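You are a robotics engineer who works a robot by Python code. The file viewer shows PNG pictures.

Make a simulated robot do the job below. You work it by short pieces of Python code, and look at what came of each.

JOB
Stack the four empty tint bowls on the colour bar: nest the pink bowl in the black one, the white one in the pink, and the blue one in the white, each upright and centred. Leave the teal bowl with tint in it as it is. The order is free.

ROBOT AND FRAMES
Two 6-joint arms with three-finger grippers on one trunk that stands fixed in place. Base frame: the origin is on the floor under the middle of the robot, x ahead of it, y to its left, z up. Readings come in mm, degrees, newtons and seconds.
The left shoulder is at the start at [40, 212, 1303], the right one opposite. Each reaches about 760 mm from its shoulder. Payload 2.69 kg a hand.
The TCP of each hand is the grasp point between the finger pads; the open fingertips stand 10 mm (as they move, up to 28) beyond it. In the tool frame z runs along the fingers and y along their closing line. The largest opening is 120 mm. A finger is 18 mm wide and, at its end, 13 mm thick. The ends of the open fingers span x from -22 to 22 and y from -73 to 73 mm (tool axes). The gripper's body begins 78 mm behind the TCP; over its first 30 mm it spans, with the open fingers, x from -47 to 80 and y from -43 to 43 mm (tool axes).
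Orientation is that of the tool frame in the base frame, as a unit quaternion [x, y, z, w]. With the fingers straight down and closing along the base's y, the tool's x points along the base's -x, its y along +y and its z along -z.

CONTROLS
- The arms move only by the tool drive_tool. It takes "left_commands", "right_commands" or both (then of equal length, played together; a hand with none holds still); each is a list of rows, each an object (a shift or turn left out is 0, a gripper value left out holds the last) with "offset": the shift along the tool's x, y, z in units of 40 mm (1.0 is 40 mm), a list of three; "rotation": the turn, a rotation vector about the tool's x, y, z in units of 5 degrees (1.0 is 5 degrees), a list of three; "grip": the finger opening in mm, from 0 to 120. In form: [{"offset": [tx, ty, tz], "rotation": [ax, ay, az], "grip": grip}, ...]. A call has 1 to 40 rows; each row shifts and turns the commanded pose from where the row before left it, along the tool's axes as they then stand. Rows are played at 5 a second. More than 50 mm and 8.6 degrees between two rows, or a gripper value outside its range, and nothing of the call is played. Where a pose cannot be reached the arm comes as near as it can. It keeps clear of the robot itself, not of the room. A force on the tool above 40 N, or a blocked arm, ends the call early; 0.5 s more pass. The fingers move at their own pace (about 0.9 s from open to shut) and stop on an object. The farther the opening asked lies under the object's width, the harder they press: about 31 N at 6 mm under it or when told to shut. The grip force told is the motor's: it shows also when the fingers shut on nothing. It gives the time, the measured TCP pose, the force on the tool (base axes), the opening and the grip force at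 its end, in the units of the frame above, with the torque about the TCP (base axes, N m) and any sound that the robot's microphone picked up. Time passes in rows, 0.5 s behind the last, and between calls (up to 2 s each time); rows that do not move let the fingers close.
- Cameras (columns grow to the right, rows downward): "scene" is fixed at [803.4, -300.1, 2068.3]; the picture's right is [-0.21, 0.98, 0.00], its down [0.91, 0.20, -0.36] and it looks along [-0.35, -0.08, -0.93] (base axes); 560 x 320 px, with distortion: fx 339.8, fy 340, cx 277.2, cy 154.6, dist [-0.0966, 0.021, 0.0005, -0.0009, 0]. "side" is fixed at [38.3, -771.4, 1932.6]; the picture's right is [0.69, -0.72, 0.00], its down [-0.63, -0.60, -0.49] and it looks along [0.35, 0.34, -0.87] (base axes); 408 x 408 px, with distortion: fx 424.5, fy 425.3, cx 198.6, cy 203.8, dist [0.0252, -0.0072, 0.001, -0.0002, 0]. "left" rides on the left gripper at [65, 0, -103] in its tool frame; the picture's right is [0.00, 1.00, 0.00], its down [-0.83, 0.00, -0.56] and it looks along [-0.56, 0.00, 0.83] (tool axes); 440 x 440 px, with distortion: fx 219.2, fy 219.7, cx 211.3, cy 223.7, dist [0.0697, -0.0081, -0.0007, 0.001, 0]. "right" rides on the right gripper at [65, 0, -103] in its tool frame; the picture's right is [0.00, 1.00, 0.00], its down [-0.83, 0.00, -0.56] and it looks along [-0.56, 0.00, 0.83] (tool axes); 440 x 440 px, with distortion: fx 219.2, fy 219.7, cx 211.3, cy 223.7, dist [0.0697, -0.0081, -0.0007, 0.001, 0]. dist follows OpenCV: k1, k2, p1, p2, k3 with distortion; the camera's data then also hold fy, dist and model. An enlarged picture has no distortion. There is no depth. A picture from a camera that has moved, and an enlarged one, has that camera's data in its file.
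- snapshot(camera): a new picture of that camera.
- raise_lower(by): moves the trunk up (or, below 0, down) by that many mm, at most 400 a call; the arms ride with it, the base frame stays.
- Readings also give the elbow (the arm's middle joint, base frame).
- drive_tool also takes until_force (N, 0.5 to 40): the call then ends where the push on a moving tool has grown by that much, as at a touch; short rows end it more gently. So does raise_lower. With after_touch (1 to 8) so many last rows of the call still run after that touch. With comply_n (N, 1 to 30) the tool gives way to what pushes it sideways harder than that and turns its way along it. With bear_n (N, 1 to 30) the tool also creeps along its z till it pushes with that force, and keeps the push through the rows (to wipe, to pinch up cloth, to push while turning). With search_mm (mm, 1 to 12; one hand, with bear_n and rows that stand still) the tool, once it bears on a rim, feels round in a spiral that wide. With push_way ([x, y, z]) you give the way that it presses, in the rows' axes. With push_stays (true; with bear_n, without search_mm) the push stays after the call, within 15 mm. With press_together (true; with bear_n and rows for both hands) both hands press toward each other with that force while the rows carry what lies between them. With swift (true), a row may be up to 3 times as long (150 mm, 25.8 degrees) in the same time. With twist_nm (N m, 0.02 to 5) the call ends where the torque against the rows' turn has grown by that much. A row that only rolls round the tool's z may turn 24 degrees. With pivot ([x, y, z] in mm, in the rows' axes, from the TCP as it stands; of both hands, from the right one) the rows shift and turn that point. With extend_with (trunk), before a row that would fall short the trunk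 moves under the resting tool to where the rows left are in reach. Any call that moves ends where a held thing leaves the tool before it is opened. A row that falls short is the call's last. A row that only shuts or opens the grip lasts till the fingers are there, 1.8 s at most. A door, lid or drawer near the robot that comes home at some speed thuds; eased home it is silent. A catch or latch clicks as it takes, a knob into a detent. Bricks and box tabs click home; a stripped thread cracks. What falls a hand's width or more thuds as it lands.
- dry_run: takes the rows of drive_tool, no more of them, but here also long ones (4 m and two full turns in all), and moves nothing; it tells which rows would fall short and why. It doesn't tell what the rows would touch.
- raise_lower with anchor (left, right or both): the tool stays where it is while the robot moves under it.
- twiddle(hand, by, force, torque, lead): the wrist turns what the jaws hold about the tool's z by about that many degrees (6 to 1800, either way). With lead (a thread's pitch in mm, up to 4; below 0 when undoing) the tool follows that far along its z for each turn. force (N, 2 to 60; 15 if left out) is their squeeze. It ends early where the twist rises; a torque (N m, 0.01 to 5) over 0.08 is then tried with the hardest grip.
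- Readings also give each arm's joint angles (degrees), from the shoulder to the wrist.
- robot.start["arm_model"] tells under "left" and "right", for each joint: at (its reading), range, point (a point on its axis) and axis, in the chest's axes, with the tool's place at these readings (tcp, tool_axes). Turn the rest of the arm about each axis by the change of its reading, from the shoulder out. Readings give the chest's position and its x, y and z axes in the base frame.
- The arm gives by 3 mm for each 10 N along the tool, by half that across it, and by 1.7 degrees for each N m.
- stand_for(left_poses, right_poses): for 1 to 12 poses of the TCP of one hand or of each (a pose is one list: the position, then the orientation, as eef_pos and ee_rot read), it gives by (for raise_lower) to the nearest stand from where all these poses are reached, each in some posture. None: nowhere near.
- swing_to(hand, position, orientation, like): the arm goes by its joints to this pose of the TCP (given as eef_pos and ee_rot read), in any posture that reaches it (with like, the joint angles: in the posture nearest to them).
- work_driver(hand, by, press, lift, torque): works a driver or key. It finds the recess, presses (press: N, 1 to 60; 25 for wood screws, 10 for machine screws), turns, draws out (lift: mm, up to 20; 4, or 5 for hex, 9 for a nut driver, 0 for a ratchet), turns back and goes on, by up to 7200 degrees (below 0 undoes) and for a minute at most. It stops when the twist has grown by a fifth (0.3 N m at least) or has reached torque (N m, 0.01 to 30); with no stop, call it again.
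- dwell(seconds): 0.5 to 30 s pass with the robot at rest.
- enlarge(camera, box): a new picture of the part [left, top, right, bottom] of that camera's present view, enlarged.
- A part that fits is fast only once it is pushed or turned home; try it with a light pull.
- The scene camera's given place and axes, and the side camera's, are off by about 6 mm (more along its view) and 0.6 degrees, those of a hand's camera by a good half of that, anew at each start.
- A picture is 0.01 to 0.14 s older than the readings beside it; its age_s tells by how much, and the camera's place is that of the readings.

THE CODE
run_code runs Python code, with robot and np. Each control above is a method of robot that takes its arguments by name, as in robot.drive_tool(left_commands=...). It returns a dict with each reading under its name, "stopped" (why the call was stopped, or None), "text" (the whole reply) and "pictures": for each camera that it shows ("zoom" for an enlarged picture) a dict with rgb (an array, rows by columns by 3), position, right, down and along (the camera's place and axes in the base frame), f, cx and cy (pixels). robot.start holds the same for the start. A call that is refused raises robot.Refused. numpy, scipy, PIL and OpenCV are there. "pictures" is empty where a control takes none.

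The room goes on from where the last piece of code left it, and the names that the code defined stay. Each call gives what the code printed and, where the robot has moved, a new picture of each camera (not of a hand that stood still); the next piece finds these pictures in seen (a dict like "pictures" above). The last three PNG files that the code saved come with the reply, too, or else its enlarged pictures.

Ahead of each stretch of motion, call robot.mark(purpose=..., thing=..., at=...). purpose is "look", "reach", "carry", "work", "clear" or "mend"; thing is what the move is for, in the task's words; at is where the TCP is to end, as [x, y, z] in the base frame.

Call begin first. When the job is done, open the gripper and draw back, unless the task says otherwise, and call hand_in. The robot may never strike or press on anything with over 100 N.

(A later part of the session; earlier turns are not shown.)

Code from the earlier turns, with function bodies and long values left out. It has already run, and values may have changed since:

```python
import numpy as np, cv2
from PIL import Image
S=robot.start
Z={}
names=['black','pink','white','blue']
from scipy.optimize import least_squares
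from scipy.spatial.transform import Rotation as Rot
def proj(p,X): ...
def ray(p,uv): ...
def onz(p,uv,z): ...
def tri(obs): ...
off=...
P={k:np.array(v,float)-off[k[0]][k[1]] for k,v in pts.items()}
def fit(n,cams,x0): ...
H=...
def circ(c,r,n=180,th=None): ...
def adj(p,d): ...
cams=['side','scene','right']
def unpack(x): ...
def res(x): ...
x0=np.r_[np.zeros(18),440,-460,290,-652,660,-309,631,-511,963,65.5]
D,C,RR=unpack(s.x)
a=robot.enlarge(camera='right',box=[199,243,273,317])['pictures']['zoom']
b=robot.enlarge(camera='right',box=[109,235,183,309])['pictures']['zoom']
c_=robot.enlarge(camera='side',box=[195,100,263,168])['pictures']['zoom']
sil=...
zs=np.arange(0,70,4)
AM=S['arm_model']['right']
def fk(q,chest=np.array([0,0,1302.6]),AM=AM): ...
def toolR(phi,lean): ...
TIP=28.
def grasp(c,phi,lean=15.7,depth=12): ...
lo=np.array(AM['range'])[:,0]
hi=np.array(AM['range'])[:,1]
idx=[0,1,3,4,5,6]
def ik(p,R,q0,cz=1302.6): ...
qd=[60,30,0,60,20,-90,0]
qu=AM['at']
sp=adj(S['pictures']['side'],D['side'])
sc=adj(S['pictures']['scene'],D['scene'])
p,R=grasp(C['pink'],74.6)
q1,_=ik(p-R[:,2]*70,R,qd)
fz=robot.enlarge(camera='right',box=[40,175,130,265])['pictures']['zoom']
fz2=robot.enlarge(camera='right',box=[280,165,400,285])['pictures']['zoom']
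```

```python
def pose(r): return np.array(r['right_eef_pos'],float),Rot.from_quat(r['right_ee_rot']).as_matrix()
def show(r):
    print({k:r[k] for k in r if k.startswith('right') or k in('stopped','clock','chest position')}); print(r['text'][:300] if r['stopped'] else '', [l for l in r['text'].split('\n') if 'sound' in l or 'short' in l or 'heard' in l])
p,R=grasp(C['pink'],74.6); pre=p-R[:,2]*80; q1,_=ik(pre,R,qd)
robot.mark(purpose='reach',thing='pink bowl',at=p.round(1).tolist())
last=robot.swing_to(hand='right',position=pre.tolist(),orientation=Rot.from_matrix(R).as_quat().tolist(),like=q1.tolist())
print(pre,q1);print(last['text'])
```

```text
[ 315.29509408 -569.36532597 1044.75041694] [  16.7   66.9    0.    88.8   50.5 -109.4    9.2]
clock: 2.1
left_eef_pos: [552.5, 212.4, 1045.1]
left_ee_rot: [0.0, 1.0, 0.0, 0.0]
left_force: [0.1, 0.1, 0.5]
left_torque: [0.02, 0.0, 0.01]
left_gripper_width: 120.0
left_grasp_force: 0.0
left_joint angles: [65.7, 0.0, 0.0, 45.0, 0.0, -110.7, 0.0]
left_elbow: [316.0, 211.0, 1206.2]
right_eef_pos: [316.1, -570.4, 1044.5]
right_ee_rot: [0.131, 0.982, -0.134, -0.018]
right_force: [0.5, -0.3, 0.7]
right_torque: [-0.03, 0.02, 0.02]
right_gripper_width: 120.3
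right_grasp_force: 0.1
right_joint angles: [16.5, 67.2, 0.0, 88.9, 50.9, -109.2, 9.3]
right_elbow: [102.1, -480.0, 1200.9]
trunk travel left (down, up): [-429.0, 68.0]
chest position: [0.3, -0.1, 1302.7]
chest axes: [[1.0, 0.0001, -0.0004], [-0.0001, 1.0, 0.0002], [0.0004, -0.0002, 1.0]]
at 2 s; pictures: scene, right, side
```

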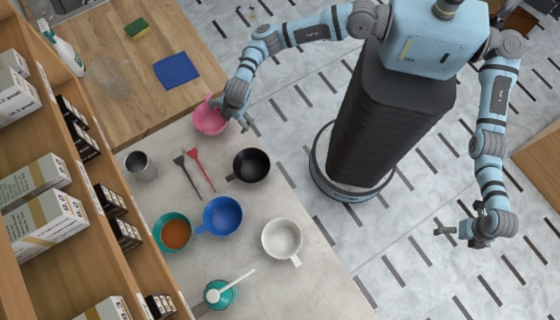

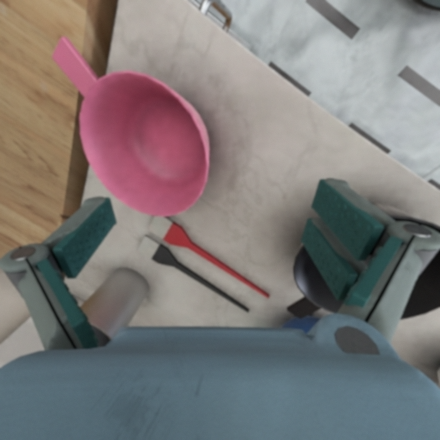

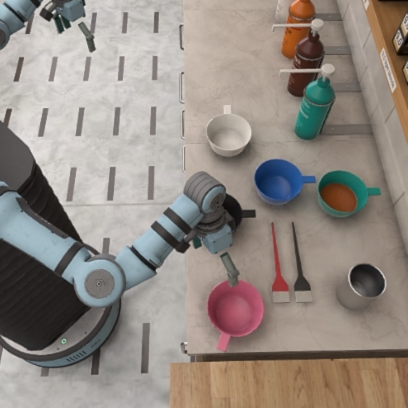

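```python
def overlay(p,circles,fn,sc=2,pts=None):
    im=cv2.resize(p['rgb'],None,fx=sc,fy=sc,interpolation=cv2.INTER_CUBIC).copy()
    for X in circles:
        for u in proj(p,X):
            if np.all(np.abs(u)<3000): cv2.circle(im,tuple(int(round(v)) for v in (u+.5)*sc-.5),1,(255,255,0),-1)
    if pts is not None:
        for u in pts: cv2.circle(im,tuple(int(round(v)) for v in (u+.5)*sc-.5),1,(0,255,0),-1)
    Image.fromarray(im).save(fn)
h1=robot.enlarge(camera='right',box=[40,30,240,230])['pictures']['zoom']; pose1=pose(last)
overlay(h1,[circ(C['pink'],RR,60)],'o1.png')
def intool(p,ps):
    t,R=ps;q=dict(p);q['position']=R.T@(p['position']-t)
    for k in('right','down','along'):q[k]=R.T@p[k]
    return q
for p_,ps in ((h1,pose1),(S['pictures']['right'],pose(S))):
    q=intool(p_,ps);print([q[k].round(4) for k in('position','right','down','along')])
print(last['right_ee_rot'])
```

```text
[array([  65.4949,    0.9133, -103.2027]), array([ 3.4e-03,  1.0e+00, -8.0e-04]), array([-0.8314,  0.0024, -0.5557]), array([-0.5558,  0.0025,  0.8314])]
[array([  65.4991,    0.531 , -101.1   ]), array([ 4.2e-03,  1.0e+00, -2.0e-04]), array([-0.8313,  0.0033, -0.5556]), array([-0.5556,  0.0025,  0.8313])]
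[0.131, 0.982, -0.134, -0.018]
at 2 s; pictures: o1.png
```

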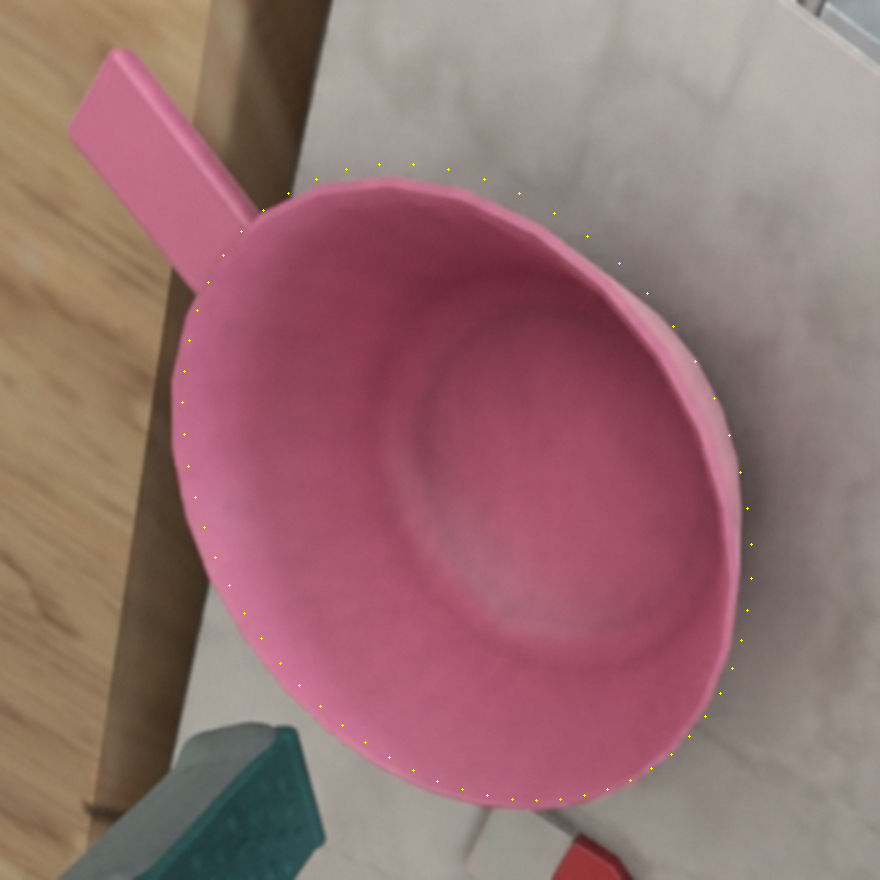

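```python
f2=lambda u:(np.array(u,float)+.5)/2-.5
rim1=f2([(171,400),(183,325),(262,213),(320,186),(390,177),(465,189),(540,229),(610,281),(668,352),(712,438),(735,520),(738,590),(728,665),(700,725),(660,770),(600,799),(535,810),(470,802),(400,772),(335,732),(270,671),(215,590),(182,495)])
def adjh(p,ps,d):
    t,R=ps; return adj(p,np.r_[R@d[:3],R@d[3:]])
pose0=pose(S)
fo=[(fz,(9,-60.1),(333,112)),(fz,(-9,-60.1),(366,236)),(fz2,(22,60.1),(156,54)),(fz2,(4,60.1),(125,156)),(fz2,(-4,60.1),(112,197)),(fz2,(-22,60.1),(88,281))]
def cam(c,n,D): return adjh(Z[c,n],pose0,D[c]) if c=='right' else adj(Z[c,n],D[c])
def res2(x,usef):
    D,C,r=unpack(x); out=[]
    for (c,n),uv in P.items():
        X=onz(cam(c,n,D),uv,C[n][2]); out+=list((np.linalg.norm(X[:,:2]-C[n][:2],axis=1)-r)/0.6)
    hp=adjh(h1,pose1,D['right']+np.r_[x[28:31],0,0,0])
    X=onz(hp,rim1,C['pink'][2]); out+=list((np.linalg.norm(X[:,:2]-C['pink'][:2],axis=1)-r)/0.6)
    out+=list(x[28:31]/1.2)
    for n in names:
        for i in range(2):
            obs=[(cam(c,n,D),np.array(v[i])-off[c][n]) for c,v in H[n].items()]
            if n=='pink': obs.append((hp,f2([(114,48),(67,131)][i])))
            X,_=tri(obs)
            for p,uv in obs: out+=list((proj(p,X)[0]-uv)/2.0)
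    if usef:
        for p,xy,uv in fo:
            out+=list((proj(adjh(p,pose0,D['right']),pose0[0]+pose0[1]@np.r_[xy,10])[0]-uv)/8)
    for c in cams:
        s=(3.5,0.35) if c=='right' else (6,0.6)
        out+=list(D[c][:3]/s[0]*1.5)+list(D[c][3:]/s[1]*1.5)
    return np.array(out)
for usef in (0,1):
    s=least_squares(res2,np.r_[x0,0,0,0],args=(usef,)); D,C,RR=unpack(s.x)
    print({k:v.round(2) for k,v in D.items()},{k:v.round(1) for k,v in C.items()},RR,np.std(s.fun),s.x[28:])
    for p,xy,uv in fo:
        q=intool(adjh(p,pose0,D['right']),pose0);d=ray(q,uv)[0];print(xy,(q['position']+d*(xy[1]-q['position'][1])/d[1]).round(1))
```

```text
{'side': array([ 0.15, -2.03, -0.85, -0.36,  0.17, -0.42]), 'scene': array([ 1.07, -0.11, -2.55,  0.26, -0.07, -0.  ]), 'right': array([ 1.4 ,  1.2 , -2.23,  0.15,  0.04, -0.11])} {'black': array([ 442.3, -463.9,  955.3]), 'pink': array([ 290.9, -656.7,  955.3]), 'white': array([ 663.9, -309.9,  955.3]), 'blue': array([ 634.6, -514.4,  955.3])} 66.22807707362402 0.6724909116151732 [0.73427764 1.18209682 0.91642392]
(9, -60.1) [  4.3 -60.1  18. ]
(-9, -60.1) [-14.  -60.1  17.7]
(22, 60.1) [20.5 60.1  9.4]
(4, 60.1) [ 3.2 60.1  9.7]
(-4, 60.1) [-4.7 60.1 10. ]
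(-22, 60.1) [-22.2  60.1   9.8]
{'side': array([-1.05, -2.57, -0.04, -0.35,  0.18, -0.4 ]), 'scene': array([-1.19, -1.28, -3.16,  0.23,  0.03,  0.01]), 'right': array([ 3.69, -0.76, -5.1 ,  0.12,  0.03, -0.14])} {'black': array([ 439.5, -465.2,  959.3]), 'pink': array([ 288.7, -657.4,  959.3]), 'white': array([ 660.3, -311.7,  959.3]), 'blue': array([ 631.3, -515.5,  959.3])} 66.01069476953613 0.6739956010158289 [0.31474113 0.48650951 0.83592116]
(9, -60.1) [  8.4 -60.1  11.5]
(-9, -60.1) [ -9.4 -60.1  11.2]
(22, 60.1) [21.3 60.1 10.1]
(4, 60.1) [ 3.4 60.1 10.4]
(-4, 60.1) [-4.7 60.1 10.7]
(-22, 60.1) [-22.7  60.1  10.5]
at 2 s; pictures: none, as the robot has not moved
```

```python
from scipy.spatial.transform import Slerp
def mkrows(start,seq):
    p0,R0=start;rows=[]
    for p,R,g in seq:
        r={'offset':(R0.T@(p-p0)/40).tolist(),'rotation':(Rot.from_matrix(R0.T@R).as_rotvec(degrees=True)/5).tolist()}
        if g is not None: r['grip']=float(g)
        rows.append(r);p0,R0=p,R
    return rows
def line(a,b,n,g=None,ease=True):
    sl=Slerp([0,1],Rot.from_matrix([a[1],b[1]]));out=[]
    for t in np.arange(1,n+1)/n:
        u=min(1,.5*t+.5*t*t*(3-2*t)) if ease else t
        out.append((a[0]*(1-u)+b[0]*u,sl(u).as_matrix(),g))
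    return out
p,R=grasp(C['pink'],74.6); st=pose(last)
last=robot.drive_tool(right_commands=mkrows(st,line(st,(p-R[:,2]*22,R),5,30)));show(last);print(p-R[:,2]*22)
h2=robot.enlarge(camera='right',box=[10,0,290,280])['pictures']['zoom']; pose2=pose(last)
overlay(adjh(h2,pose2,D['right']),[circ(C['pink'],RR,60)],'o1.png')
h2f=robot.enlarge(camera='right',box=[160,140,280,260])['pictures']['zoom']
overlay(adjh(h2f,pose2,D['right']),[circ(C['pink'],RR,60)],'o2.png')
```

```text
{'stopped': None, 'clock': 3.5, 'right_eef_pos': [306.9, -583.7, 995.9], 'right_ee_rot': [0.134, 0.981, -0.139, -0.019], 'right_force': [0.6, -0.5, 0.9], 'right_torque': [-0.01, 0.01, -0.05], 'right_gripper_width': 29.4, 'right_grasp_force': 0.1, 'right_joint angles': [10.1, 65.4, 0.0, 84.4, 48.6, -100.3, 7.8], 'right_elbow': [86.6, -481.1, 1189.1], "right joints allow a turn about the tool's z of": [160.0, -180.0], 'chest position': [0.1, -0.2, 1302.7]}
 []
[ 308.75610658 -584.50944202  995.90425104]
at 4 s; pictures: scene, right, side, o1.png, o2.png
```

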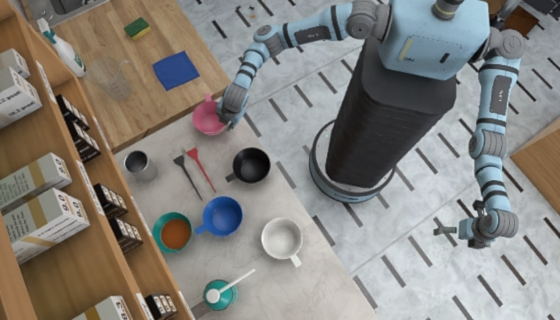

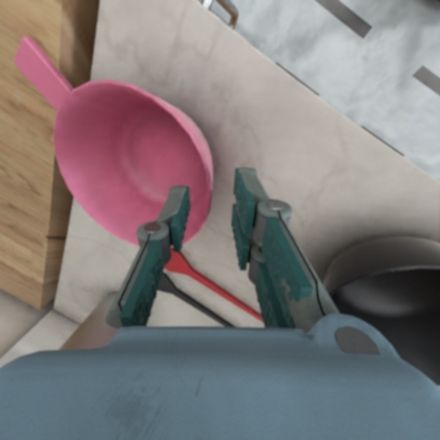

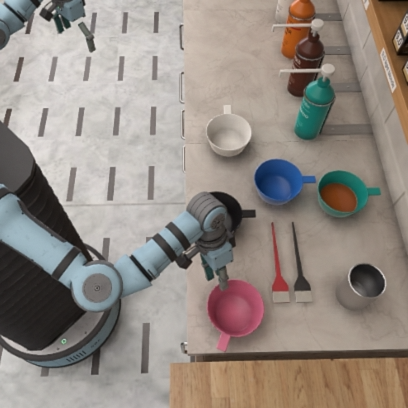

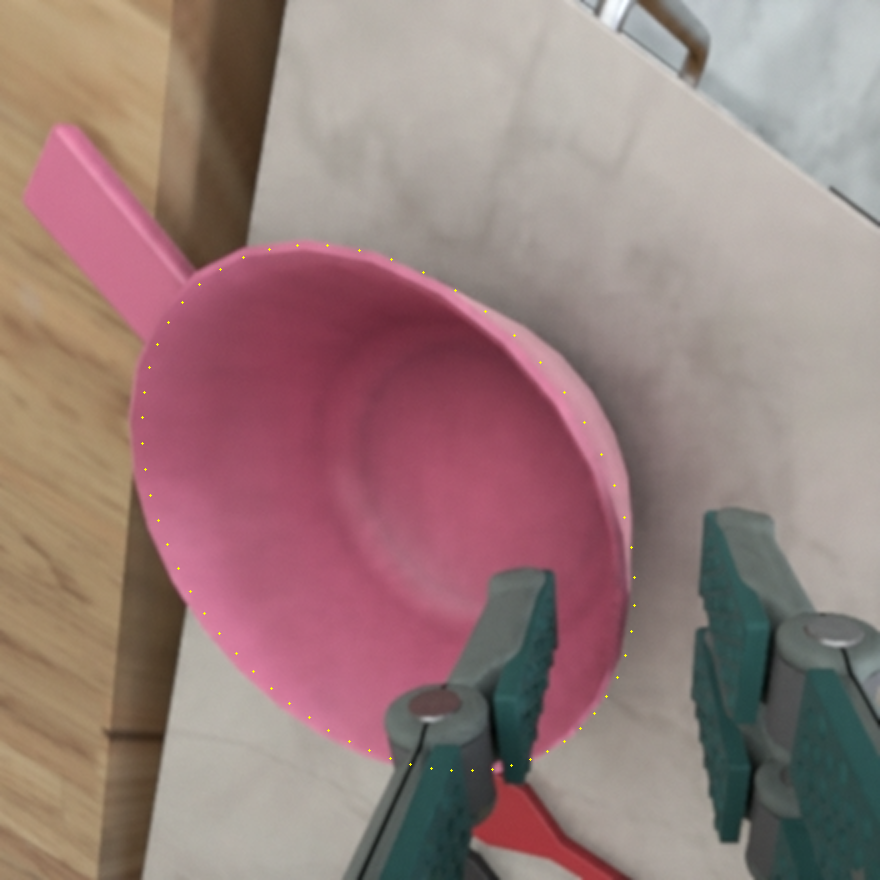

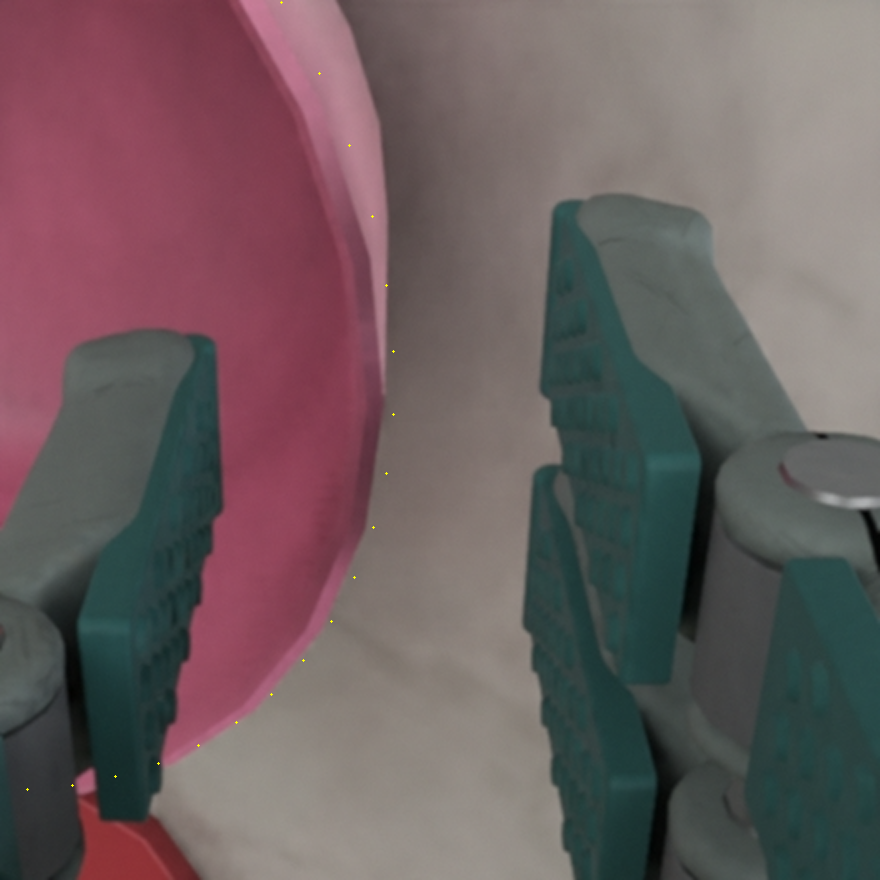

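```python
def tcam(p,ps): return intool(adjh(p,ps,D['right']),ps)
q=tcam(h2f,pose2);print(q['position'],tcam(h1,pose1)['position'],tcam(fz,pose0)['position'])
for x_,uv in ((9,(214,338)),(-9,(223,514)),(22,(554,203)),(4,(540,390)),(-4,(534,468)),(-22,(523,626))):
    d=ray(q,f2(uv))[0];print(x_,(q['position']+d*(x_-q['position'][0])/d[0]).round(1))
rim2=f2([(131,420),(139,362),(195,271),(245,248),(305,240),(375,252),(445,286),(510,340),(562,403),(602,472),(622,540),(629,600),(621,660),(600,708),(570,742),(530,764),(385,762),(330,738),(275,703),(222,655),(172,580),(141,500)])
def fitrim(q,uv,c0,n0,r=66.2,free=True):
    d=ray(q,uv)
    def f(x):
        n=Rot.from_rotvec(np.r_[x[3:6]] if free else np.zeros(3)).apply(n0)
        X=q['position']+d*(((x[:3]-q['position'])@n)/(d@n))[:,None]
        return np.r_[np.linalg.norm(X-x[:3],axis=1)-r,x[3:6]*.5]
    s=least_squares(f,np.r_[c0,0,0,0]);n=Rot.from_rotvec(s.x[3:6]).apply(n0)
    return s.x[:3],n,np.std(s.fun)
t,R=pose2
for free in (0,1):
    c,n,e=fitrim(tcam(h2,pose2),rim2,R.T@(C['pink']-t),R.T@[0,0,1.],free=free)
    o=np.array([0,1.,0]);o-=n*(o@n);o/=np.linalg.norm(o)
    print(c.round(1),(R@n).round(3),e,'rim mid in tool',(c+65.1*o).round(1),'world',(t+R@c).round(1))
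```

```text
[  69.25120705   -1.1839193  -109.38744467] [  69.18131238    0.15443956 -108.30486092] [  69.18547618   -0.2279033  -106.20213228]
9 [  9.  -15.7  24.9]
-9 [ -9.  -15.7  24.5]
22 [22.  13.8 24. ]
4 [ 4.  13.9 25.1]
-4 [-4.  13.8 24.9]
-22 [-22.   13.8  24.9]
[ -1.9 -63.9  53.5] [0. 0. 1.] 0.4498582646682619 rim mid in tool [-1.9 -1.3 35.4] world [ 288.3 -657.6  962.3]
[ -1.7 -63.8  53. ] [ 0.001 -0.006  1.   ] 0.4337422732354149 rim mid in tool [-1.8 -1.4 34.6] world [ 288.2 -657.4  962.7]
at 4 s; pictures: none, as the robot has not moved
```

```python
TC=tcam(fz,pose0)
def hc(p):
    q=dict(p)
    for k in('position','right','down','along'): q[k]=TC[k]
    return q
rows=[{'offset':(np.array([-1.2,-0.3,22.5])*w/40).tolist(),'grip':g} for w,g in ((.45,24),(.35,18),(.2,14))]+[{'grip':0},{'grip':0}]
last=robot.drive_tool(right_commands=rows);show(last)
h3=robot.enlarge(camera='right',box=[10,0,290,280])['pictures']['zoom']; pose3=pose(last)
nT=toolR(0,15.7).T@[0,0,1.]; oT=toolR(0,15.7).T@[1,0,0.]
cT=np.array([0,0,16])-65.1*oT
def circ3(c,n,r,k=60):
    u=np.cross(n,[1,0,0.]);u/=np.linalg.norm(u);v=np.cross(n,u);th=np.linspace(0,2*np.pi,k,endpoint=False)
    return c+r*(np.outer(np.cos(th),u)+np.outer(np.sin(th),v))
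overlay(hc(h3),[circ3(cT,nT,66.2)],'o1.png')
```

```text
{'stopped': None, 'clock': 5.2, 'right_eef_pos': [307.1, -590.7, 973.8], 'right_ee_rot': [0.134, 0.981, -0.137, -0.021], 'right_force': [0.1, 0.7, 0.8], 'right_mean force': [0.81, -0.37, 0.06], 'right_torque': [0.0, -0.04, 0.0], 'right_gripper_width': 2.7, 'right_grasp_force': 28.1, 'right_joint angles': [10.2, 62.7, 0.0, 80.4, 45.6, -97.6, 5.1], 'right_elbow': [88.9, -474.4, 1175.7], "right joints allow a turn about the tool's z of": [160.0, -170.0], 'chest position': [-0.0, -0.2, 1302.7]}
 []
at 5 s; pictures: scene, right, side, o1.png
```

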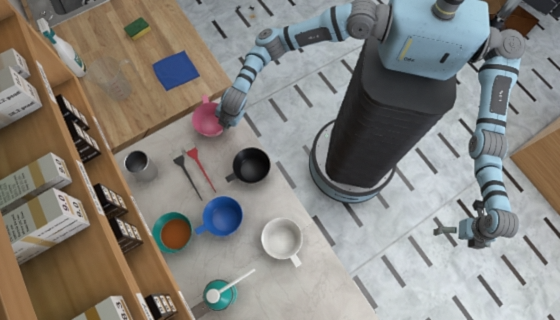

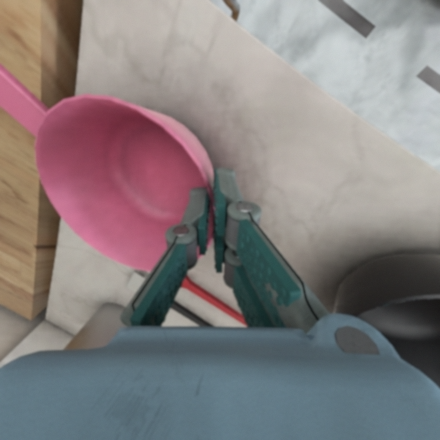

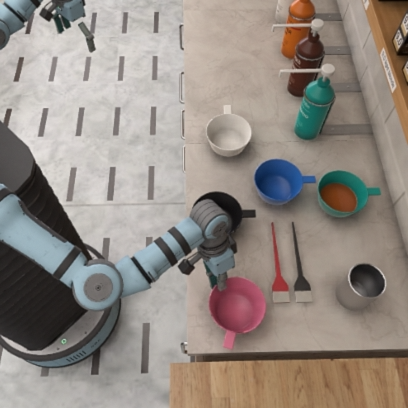

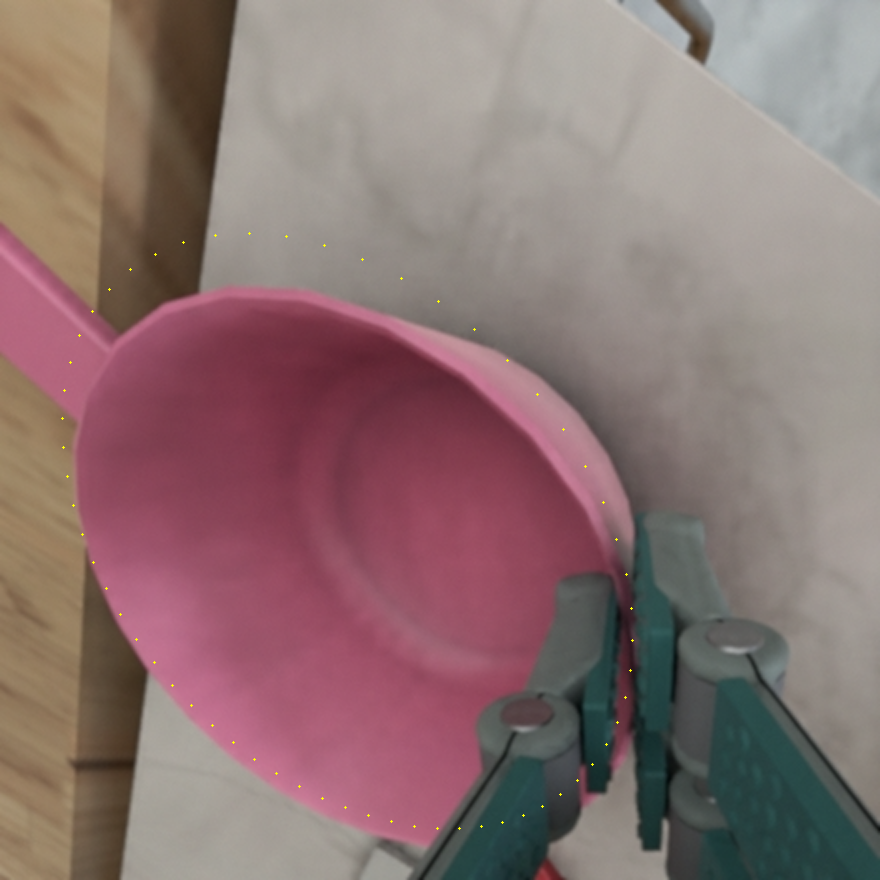

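```python
rim3=f2([(76,450),(85,395),(118,338),(168,302),(232,286),(312,292),(390,318),(470,362),(538,421),(590,492),(615,548),(385,838),(335,822),(275,793),(215,745),(160,685),(112,605),(82,520)])
def held(h,rim,ps):
    c,n,e=fitrim(hc(h),rim,cT,nT)
    o=np.array([0,0,16.])-c;o-=n*(o@n);o/=np.linalg.norm(o)
    print('c',c.round(1),'n',n.round(3),'world n',(ps[1]@n).round(3),'tilt',np.degrees(np.arccos((ps[1]@n)[2])).round(1),'err',round(e,2),'rim at grip',(c+65.1*o).round(1),'world',(ps[0]+ps[1]@c).round(1))
    return c,n
cH,nH=held(h3,rim3,pose3)
```

```text
c [ -7.2 -61.2  32.7] n [ 0.    -0.251 -0.968] world n [0.01  0.022 1.   ] tilt 1.4 err 0.42 rim at grip [ 0.1  1.4 16.5] world [ 295.7 -658.   959.1]
at 5 s; pictures: none, as the robot has not moved
```

```python
def bowlpose(c,phi,cH,nH):
    R=toolR(phi,15.7);n=R@nH;ax=np.cross(n,[0,0,1.])
    R=Rot.from_rotvec(ax/max(1e-9,np.linalg.norm(ax))*np.arccos(np.clip(n[2],-1,1))).as_matrix()@R
    return np.array(c)-R@cH,R
def ss(t): t=np.clip(t,0,1);return t*t*(3-2*t)
def carry(st,end,cH,n,tz=.45,t0=.15):
    c0=st[0]+st[1]@cH;c1=end[0]+end[1]@cH;sl=Slerp([0,1],Rot.from_matrix([st[1],end[1]]));out=[]
    for t in np.arange(1,n+1)/n:
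        u=ss((t-t0)/(1-t0));w=ss(t/tz);R=sl(u).as_matrix()
        c=np.r_[c0[:2]*(1-u)+c1[:2]*u,c0[2]*(1-w)+c1[2]*w];out.append((c-R@cH,R,None))
    return out
st=pose(last);end=bowlpose(C['black']+[0,0,82],150.5,cH,nH)
seq=carry(st,end,cH,18)
qq=last['right_joint angles']
for p,R,_ in seq:
    qq,e=ik(p,R,qq);print((p+R@cH).round(),qq,e)
rows=mkrows(st,seq)
print(robot.dry_run(right_commands=rows)['text'])
```

```text
[ 296. -658.  963.] [ 10.7  62.9   0.   80.4  45.7 -98.1   5. ] 0.0
[ 296. -658.  972.] [ 10.9  64.    0.   81.2  46.8 -99.1   5.4] 0.0
[ 296. -658.  985.] [  11.4   65.5    0.    82.4   48.3 -100.5    5.9] 0.0
[ 299. -654.  999.] [  11.5   67.4    0.    84.8   50.5 -101.9    6.1] 0.0
[ 304. -646. 1014.] [  11.3   69.3    0.    88.1   53.  -103.1    5.8] 0.0
[ 313. -635. 1028.] [  11.    71.1    0.    92.1   55.5 -103.8    4.9] 0.0
[ 323. -621. 1037.] [  10.6   72.4    0.    96.1   57.6 -104.1    3.1] 0.0
[ 336. -605. 1041.] [  10.1   72.9    0.    99.9   58.9 -103.9    0.5] 0.0
[ 349. -587. 1041.] [   9.8   72.4    0.   103.3   59.2 -103.5   -3.2] 0.0
[ 363. -568. 1041.] [  10.1   71.3    0.   106.2   59.1 -103.6   -7.9] 0.0
[ 377. -549. 1041.] [  11.    69.6    0.   108.4   58.5 -104.2  -13.5] 0.0
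[ 391. -531. 1041.] [  12.4   67.5    0.   109.9   57.8 -105.   -19.6] 0.0
[ 403. -513. 1041.] [  14.    65.1    0.   110.8   56.9 -106.1  -25.9] 0.0
[ 415. -498. 1041.] [  15.7   62.7    0.   111.1   56.  -107.1  -32. ] 0.0
[ 425. -485. 1041.] [  17.3   60.6    0.   111.    55.2 -108.1  -37.5] 0.0
[ 433. -474. 1041.] [  18.6   58.8    0.   110.7   54.5 -108.9  -41.9] 0.0
[ 438. -468. 1041.] [  19.5   57.7    0.   110.4   54.  -109.4  -44.8] 0.0
[ 440. -465. 1041.] [  19.8   57.2    0.   110.2   53.9 -109.6  -45.8] 0.0
every row is in reach
at 5 s; pictures: scene, side
```

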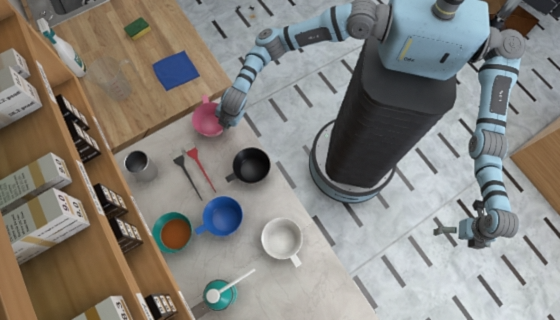

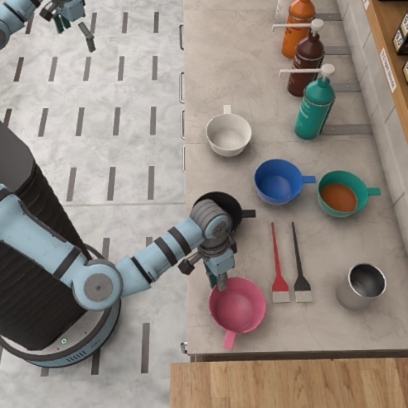

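```python
robot.mark(purpose='carry',thing='pink bowl',at=bowlpose(C['black']+[0,0,11],150.5,cH,nH)[0].round(1).tolist())
last=robot.drive_tool(right_commands=rows);show(last);print(end[0])
def w2t(X,ps): return (np.atleast_2d(X)-ps[0])@ps[1]
h4=robot.enlarge(camera='right',box=[10,40,290,320])['pictures']['zoom']; pose4=pose(last)
overlay(hc(h4),[circ3(cH,nH,66.2),w2t(circ(C['black'],66.2,60),pose4)],'o1.png')
zz=robot.enlarge(camera='scene',box=[180,120,320,200])['pictures']['zoom']
overlay(adj(zz,D['scene']),[circ(C['black'],66.2,60),pose4[0]+circ3(cH,nH,66.2)@pose4[1].T],'o2.png')
```

```text
{'stopped': None, 'clock': 9.2, 'right_eef_pos': [377.7, -437.1, 1058.9], 'right_ee_rot': [-0.499, 0.857, -0.113, 0.066], 'right_force': [0.3, -0.3, 0.2], 'right_torque': [0.03, 0.07, -0.03], 'right_gripper_width': 2.7, 'right_grasp_force': 28.5, 'right_joint angles': [19.6, 57.6, 0.0, 111.0, 54.1, -109.3, -45.1], 'right_elbow': [116.9, -459.5, 1164.8], "right joints allow a turn about the tool's z of": [210.0, -120.0], 'chest position': [-0.1, -0.2, 1302.7]}
 []
[ 377.26912708 -438.1885764  1057.6068177 ]
at 9 s; pictures: scene, right, side, o1.png, o2.png
```

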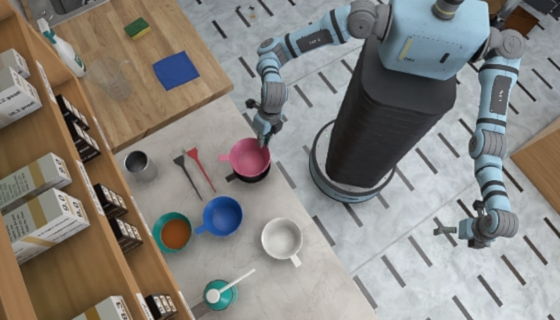

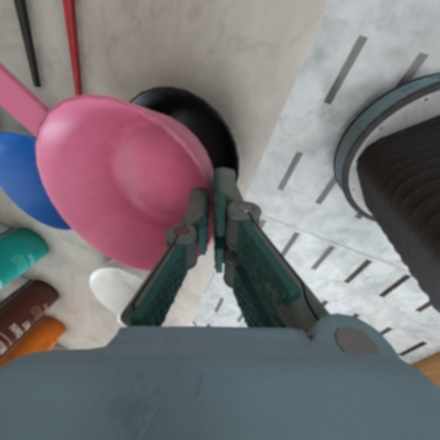

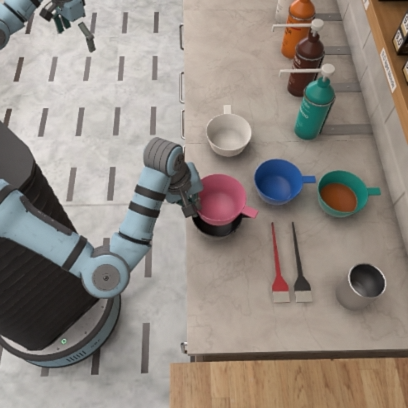

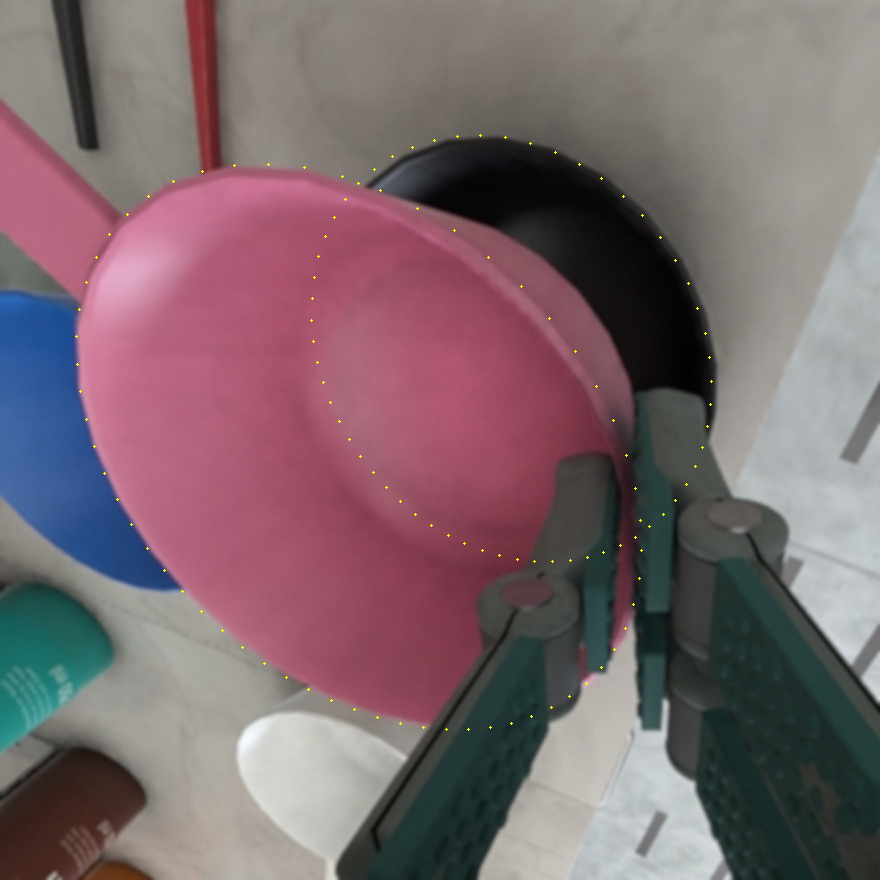

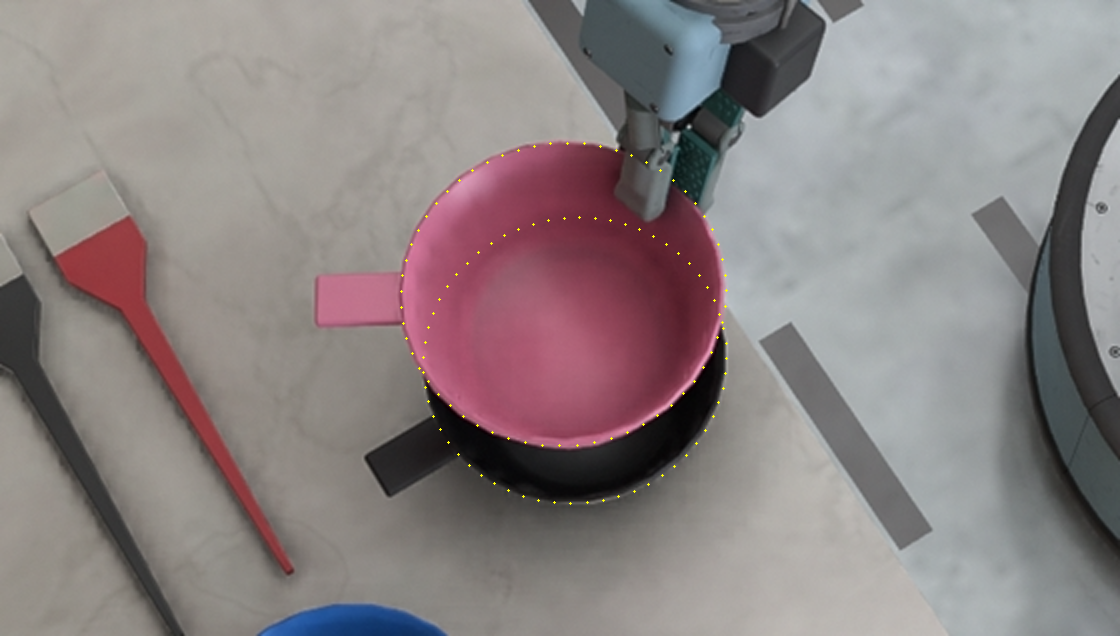

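```python
def lower(st,c,phi,cH,nH,hi_=22,lo_=8,n1=5):
    a=bowlpose(c+[0,0,hi_],phi,cH,nH);b=bowlpose(c+[0,0,lo_],phi,cH,nH)
    return mkrows(st,line(st,a,n1,ease=False)+line(a,b,int(round((hi_-lo_)/2)),ease=False))
last=robot.drive_tool(right_commands=lower(pose(last),C['black'],150.5,cH,nH),until_force=2.5);show(last)
pose5=pose(last);print(pose5[0]+pose5[1]@cH-C['black'])
h5=robot.enlarge(camera='right',box=[10,40,290,320])['pictures']['zoom']
overlay(hc(h5),[circ3(cH,nH,66.2),w2t(circ(C['black'],66.2,60),pose5)],'o1.png')
zz=robot.enlarge(camera='side',box=[176,172,260,256])['pictures']['zoom']
overlay(zz,[],'o2.png')
```

```text
{'stopped': "stopped in row 11 (right hand): the force on the tool changed by as much as was asked; the commanded pose now lies on the row's line, as far along as the tool got", 'clock': 13.3, 'right_eef_pos': [377.5, -438.4, 988.0], 'right_ee_rot': [-0.5, 0.857, -0.108, 0.063], 'right_force': [0.8, -0.4, -0.7], 'right_torque': [-0.03, -0.01, 0.0], 'right_gripper_width': 2.7, 'right_grasp_force': 28.0, 'right_joint angles': [11.0, 52.4, 0.0, 106.7, 46.2, -100.1, -49.0], 'right_elbow': [97.2, -442.1, 1133.3], "right joints allow a turn about the tool's z of": [220.0, -120.0], 'chest position': [0.4, -0.5, 1302.7]}
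clock: 13.3
left_eef_pos: [552.5, 212.2, 1045.1]
left_ee_rot: [0.0, 1.0, 0.0, 0.0]
left_force: [-0.2, 0.6, 0.5]
left_torque: [0.0, -0.01, 0.01]
left_gripper_width: 120.0
left_grasp_force: 0.2
left_joint angles: [65.7, 0.0, 0.0, 45.0, 0.0, -110.7, 0.0]
left_elbow: [320.0, 213.3, 1208.0]
right_eef_pos []
[ 0.19311393 -0.15682826 12.1601565 ]
at 13 s; pictures: scene, right, side, o1.png, o2.png
```

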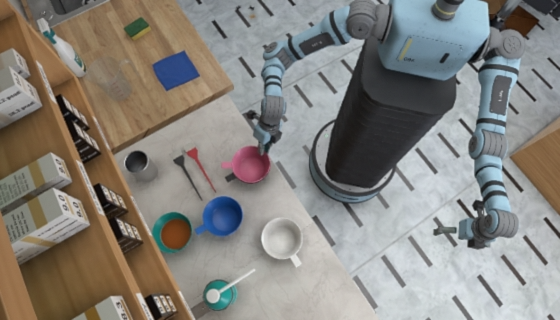

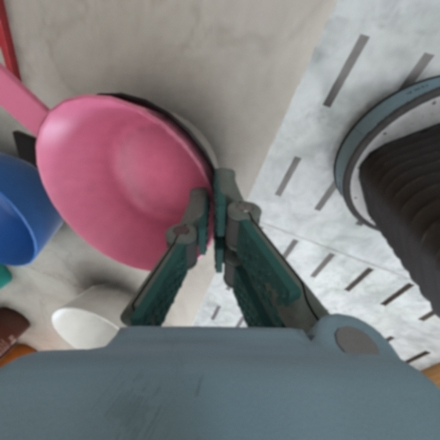

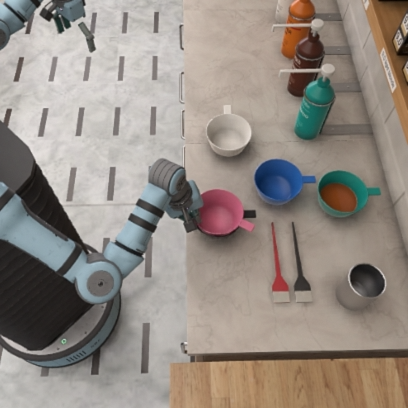

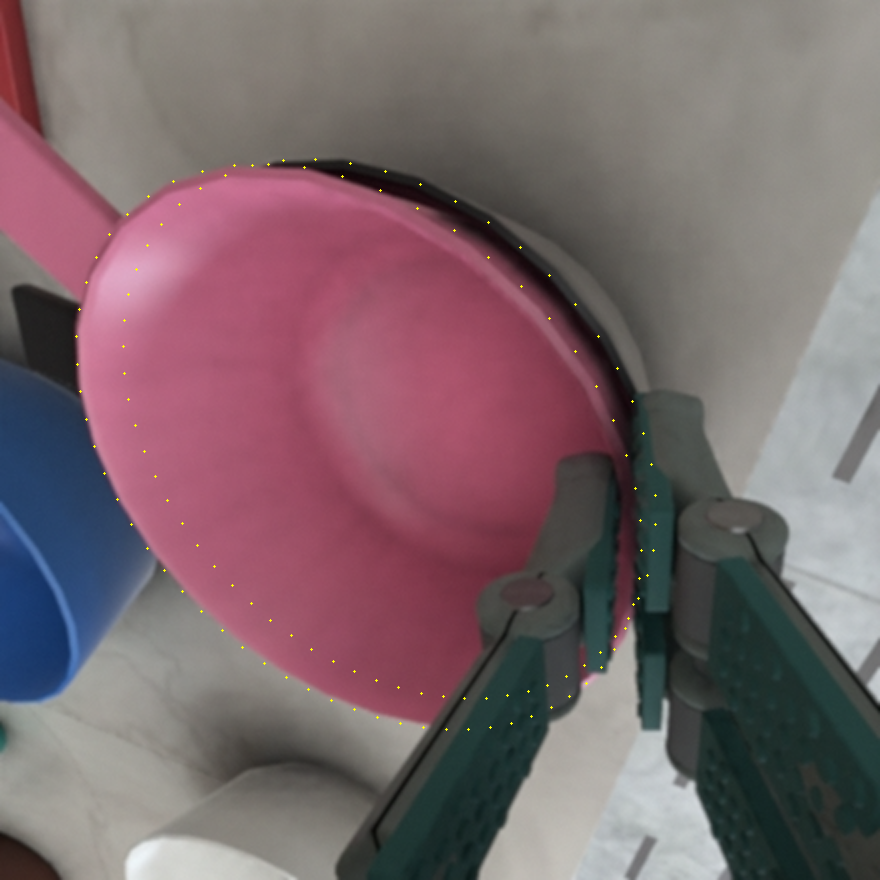

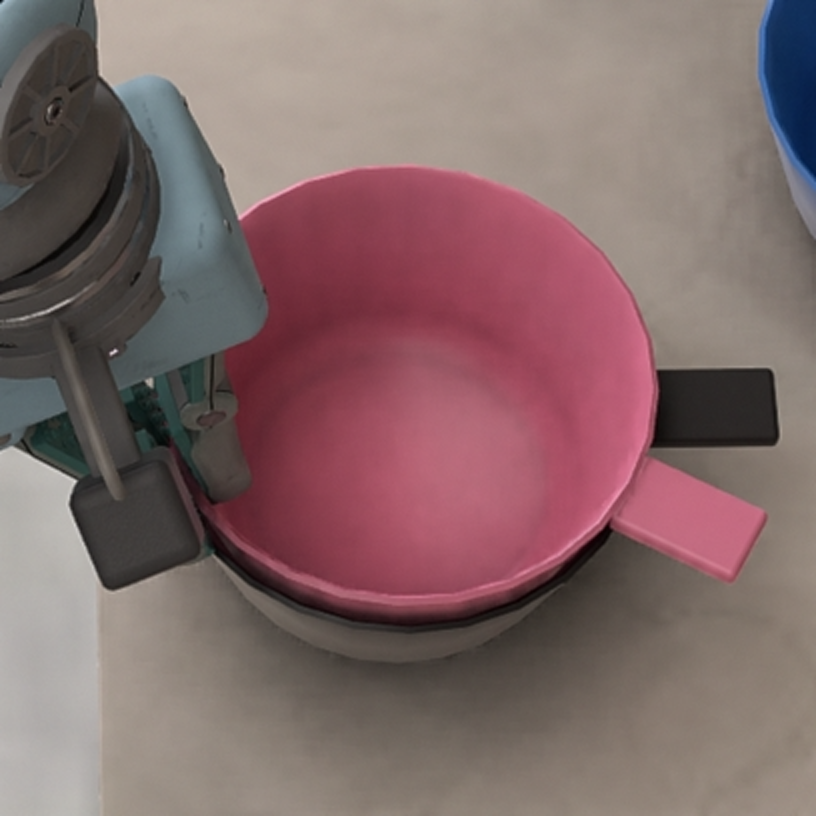

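```python
def bez(a,b,c1,c2,n,g):
    sl=Slerp([0,1],Rot.from_matrix([a[1],b[1]]));out=[]
    for t in np.arange(1,n+1)/n:
        p=(1-t)**3*a[0]+3*t*(1-t)**2*c1+3*t*t*(1-t)*c2+t**3*b[0]
        out.append((p,sl(ss(t)).as_matrix(),g))
    return out
st=pose(last);zt=st[1][:,2]
rel=[(st[0]-zt*1.0,st[1],26),(st[0]-zt*1.0,st[1],26),(st[0]-zt*1.0,st[1],26),(st[0]-zt*8,st[1],26),(st[0]-zt*24,st[1],26)]
robot.mark(purpose='clear',thing='pink bowl',at=rel[-1][0].round(1).tolist())
rows=[{'grip':26}]+mkrows(st,rel[-2:])
last=robot.drive_tool(right_commands=rows);show(last)
h6=robot.enlarge(camera='right',box=[10,40,290,320])['pictures']['zoom'];pose6=pose(last)
overlay(hc(h6),[w2t(circ(C['black']+[0,0,10],66.2,60),pose6)],'o2.png')
if not last['stopped'] and last['right_gripper_width']>20:
    st=pose(last);p,R=grasp(C['white'],163.8,15.0);pre=(p-R[:,2]*24,R)
    rows=mkrows(st,bez(st,pre,st[0]+[5,12,40],pre[0]-R[:,2]*45,11,26))
    dr=robot.dry_run(right_commands=rows)['text'];print(dr)
    if 'every row' in dr:
        robot.mark(purpose='reach',thing='white bowl',at=p.round(1).tolist())
        last=robot.drive_tool(right_commands=rows);show(last);print(pre[0])
        h7=robot.enlarge(camera='right',box=[10,40,290,320])['pictures']['zoom'];pose7=pose(last)
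        overlay(hc(h7),[w2t(circ(C['white'],66.2,60),pose7)],'o1.png')
```

```text
{'stopped': None, 'clock': 14.8, 'right_eef_pos': [371.5, -437.0, 1012.0], 'right_ee_rot': [-0.5, 0.857, -0.109, 0.063], 'right_force': [0.1, -0.2, 0.3], 'right_torque': [0.01, 0.01, 0.01], 'right_gripper_width': 26.4, 'right_grasp_force': 0.0, 'right_joint angles': [11.8, 55.8, 0.0, 110.1, 50.2, -102.3, -45.8], 'right_elbow': [100.5, -453.5, 1146.0], "right joints allow a turn about the tool's z of": [210.0, -120.0], 'chest position': [-0.1, -0.0, 1302.7]}
 []
right hand would fall short: row 4, 5, 6 (row 4: joint 5 at its end (1 is at the shoulder); short by 31.0 mm and 2.0 degrees; another posture of the arm reaches the last pose; with extend_with the robot looks for a place from which the rows are in reach)
at 15 s; pictures: scene, right, side, o2.png
```

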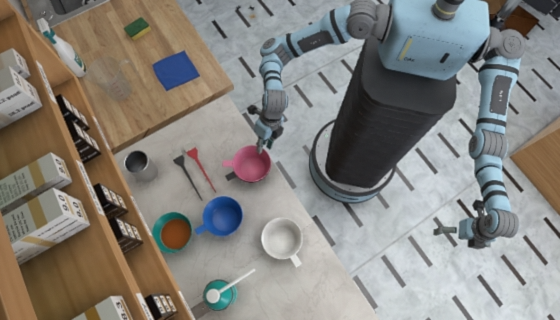

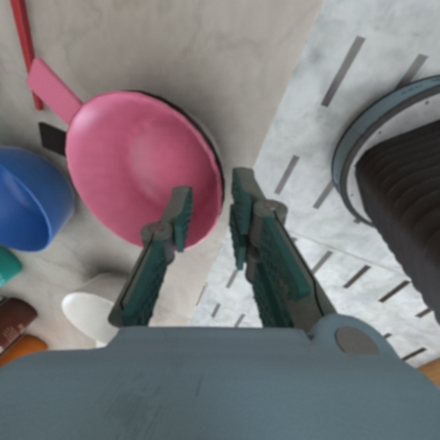

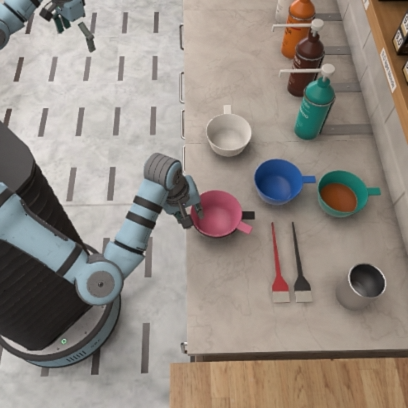

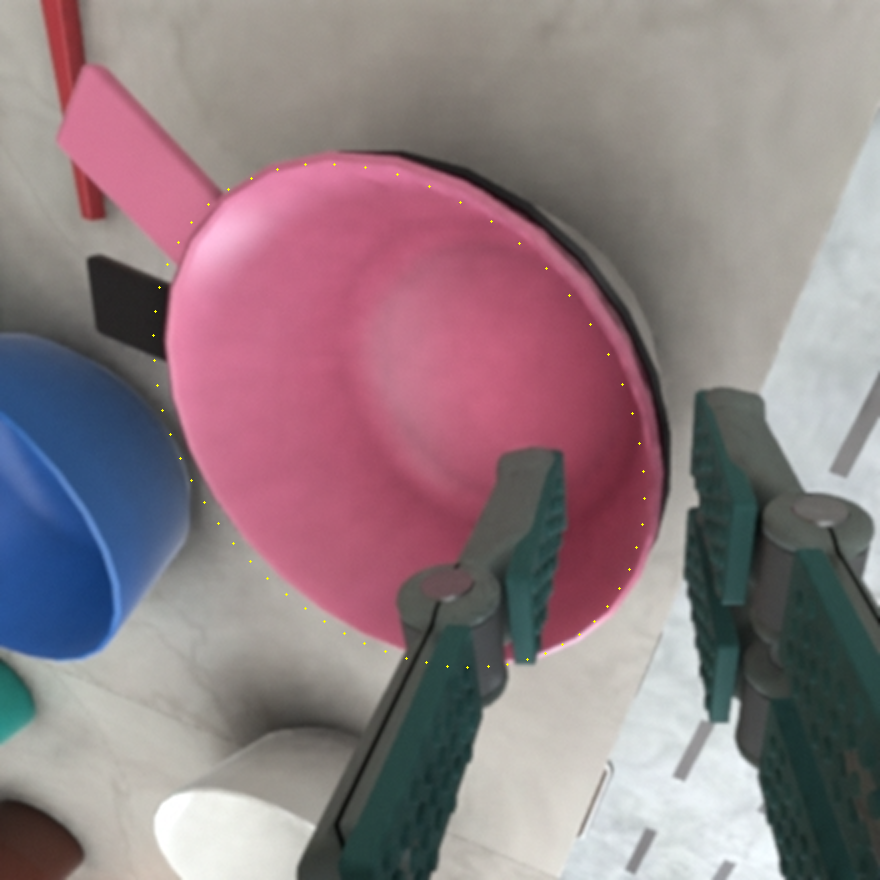

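```python
rim6=f2([(166,335),(172,280),(224,196),(272,165),(335,152),(405,159),(470,184),(535,224),(590,280),(630,345),(655,412),(664,480),(656,540),(635,595),(603,630),(560,652),(385,643),(325,612),(270,570),(222,510),(187,440),(171,385)])
t,R=pose6
for free in (0,1):
    c,n,e=fitrim(hc(h6),rim6,R.T@(C['black']-t),R.T@[0,0,1.],free=free);print((t+R@c).round(1),(R@n).round(3),e)
def chk(seq,cH=np.zeros(3),cz=None):
    qq=last['right_joint angles']
    for p,R,_ in seq:
        qq,e=ik(p,R,qq,cz or last['chest position'][2]);print((p+R@cH).round(),qq,e)
st=pose(last);p,R=grasp(C['white'],163.8,15.0);pre=(p-R[:,2]*24,R)
seq=bez(st,pre,st[0]+[40,-5,22],pre[0]+[-25,-25,28],11,26);chk(seq)
rows=mkrows(st,seq);print(robot.dry_run(right_commands=rows)['text'])
```

```text
[ 433.8 -464.4  970. ] [ 0. -0.  1.] 0.3736987105396889
[ 433.9 -464.5  969.9] [-0.001 -0.003  1.   ] 0.3684139332174457
[ 385. -435. 1017.] [  16.6   51.9    0.   107.1   46.9 -105.8  -49.7] 0.0
[ 403. -428. 1021.] [  22.    46.3    0.   104.    41.7 -109.7  -54.2] 0.0
[ 424. -416. 1024.] [  27.3   40.2    0.   100.3   35.3 -112.7  -59.3] 0.0
[ 448. -402. 1025.] [  32.2   34.     0.    95.9   28.4 -114.   -64.4] 0.0
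[ 473. -384. 1024.] [  36.7   28.1    0.    90.7   21.8 -113.7  -69.2] 0.0
[ 498. -366. 1023.] [  40.9   22.8    0.    84.7   15.9 -111.9  -73.2] 0.0
[ 522. -347. 1020.] [  44.8   18.2    0.    78.    11.1 -108.9  -76.1] 0.0
[ 544. -329. 1016.] [  48.4   14.4    0.    70.7    7.4 -105.   -78.1] 0.0
[ 563. -313. 1011.] [  51.7   11.4    0.    63.3    4.7 -100.7  -79.2] 0.0
[ 578. -300. 1005.] [ 54.6   9.2   0.   56.2   2.8 -96.3 -79.6] 0.0
[ 588. -291.  998.] [ 56.7   7.7   0.   50.4   1.6 -92.5 -79.4] 0.0
every row is in reach
at 15 s; pictures: scene, side
```

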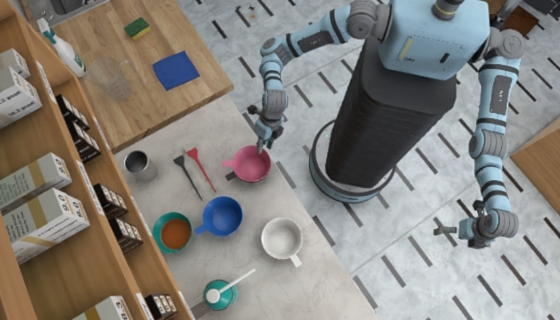

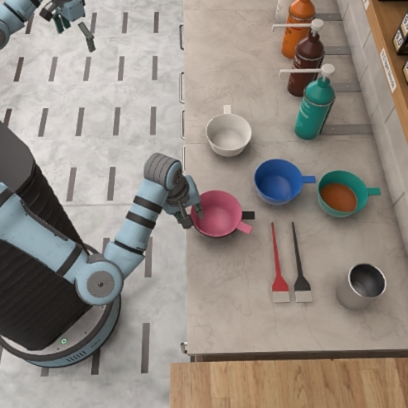

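```python
STK=np.array([433.8,-464.4,970.0])
robot.mark(purpose='reach',thing='white bowl',at=p.round(1).tolist())
last=robot.drive_tool(right_commands=rows);show(last);print(pre[0])
h7=robot.enlarge(camera='right',box=[10,40,290,320])['pictures']['zoom'];pose7=pose(last)
overlay(hc(h7),[w2t(circ(C['white'],66.2,60),pose7)],'o1.png')
```

```text
{'stopped': None, 'clock': 17.5, 'right_eef_pos': [588.0, -288.1, 997.5], 'right_ee_rot': [-0.596, 0.793, -0.102, 0.077], 'right_force': [0.3, 0.0, 0.4], 'right_torque': [-0.02, 0.01, 0.03], 'right_gripper_width': 26.4, 'right_grasp_force': 0.0, 'right_joint angles': [56.9, 7.5, 0.0, 50.3, 1.6, -93.0, -79.4], 'right_elbow': [299.5, -246.3, 1165.7], "right joints allow a turn about the tool's z of": [250.0, -90.0], 'chest position': [0.4, 0.4, 1302.7]}
 []
[ 587.68098397 -290.57968323  997.95899773]
at 18 s; pictures: scene, right, side, o1.png
```

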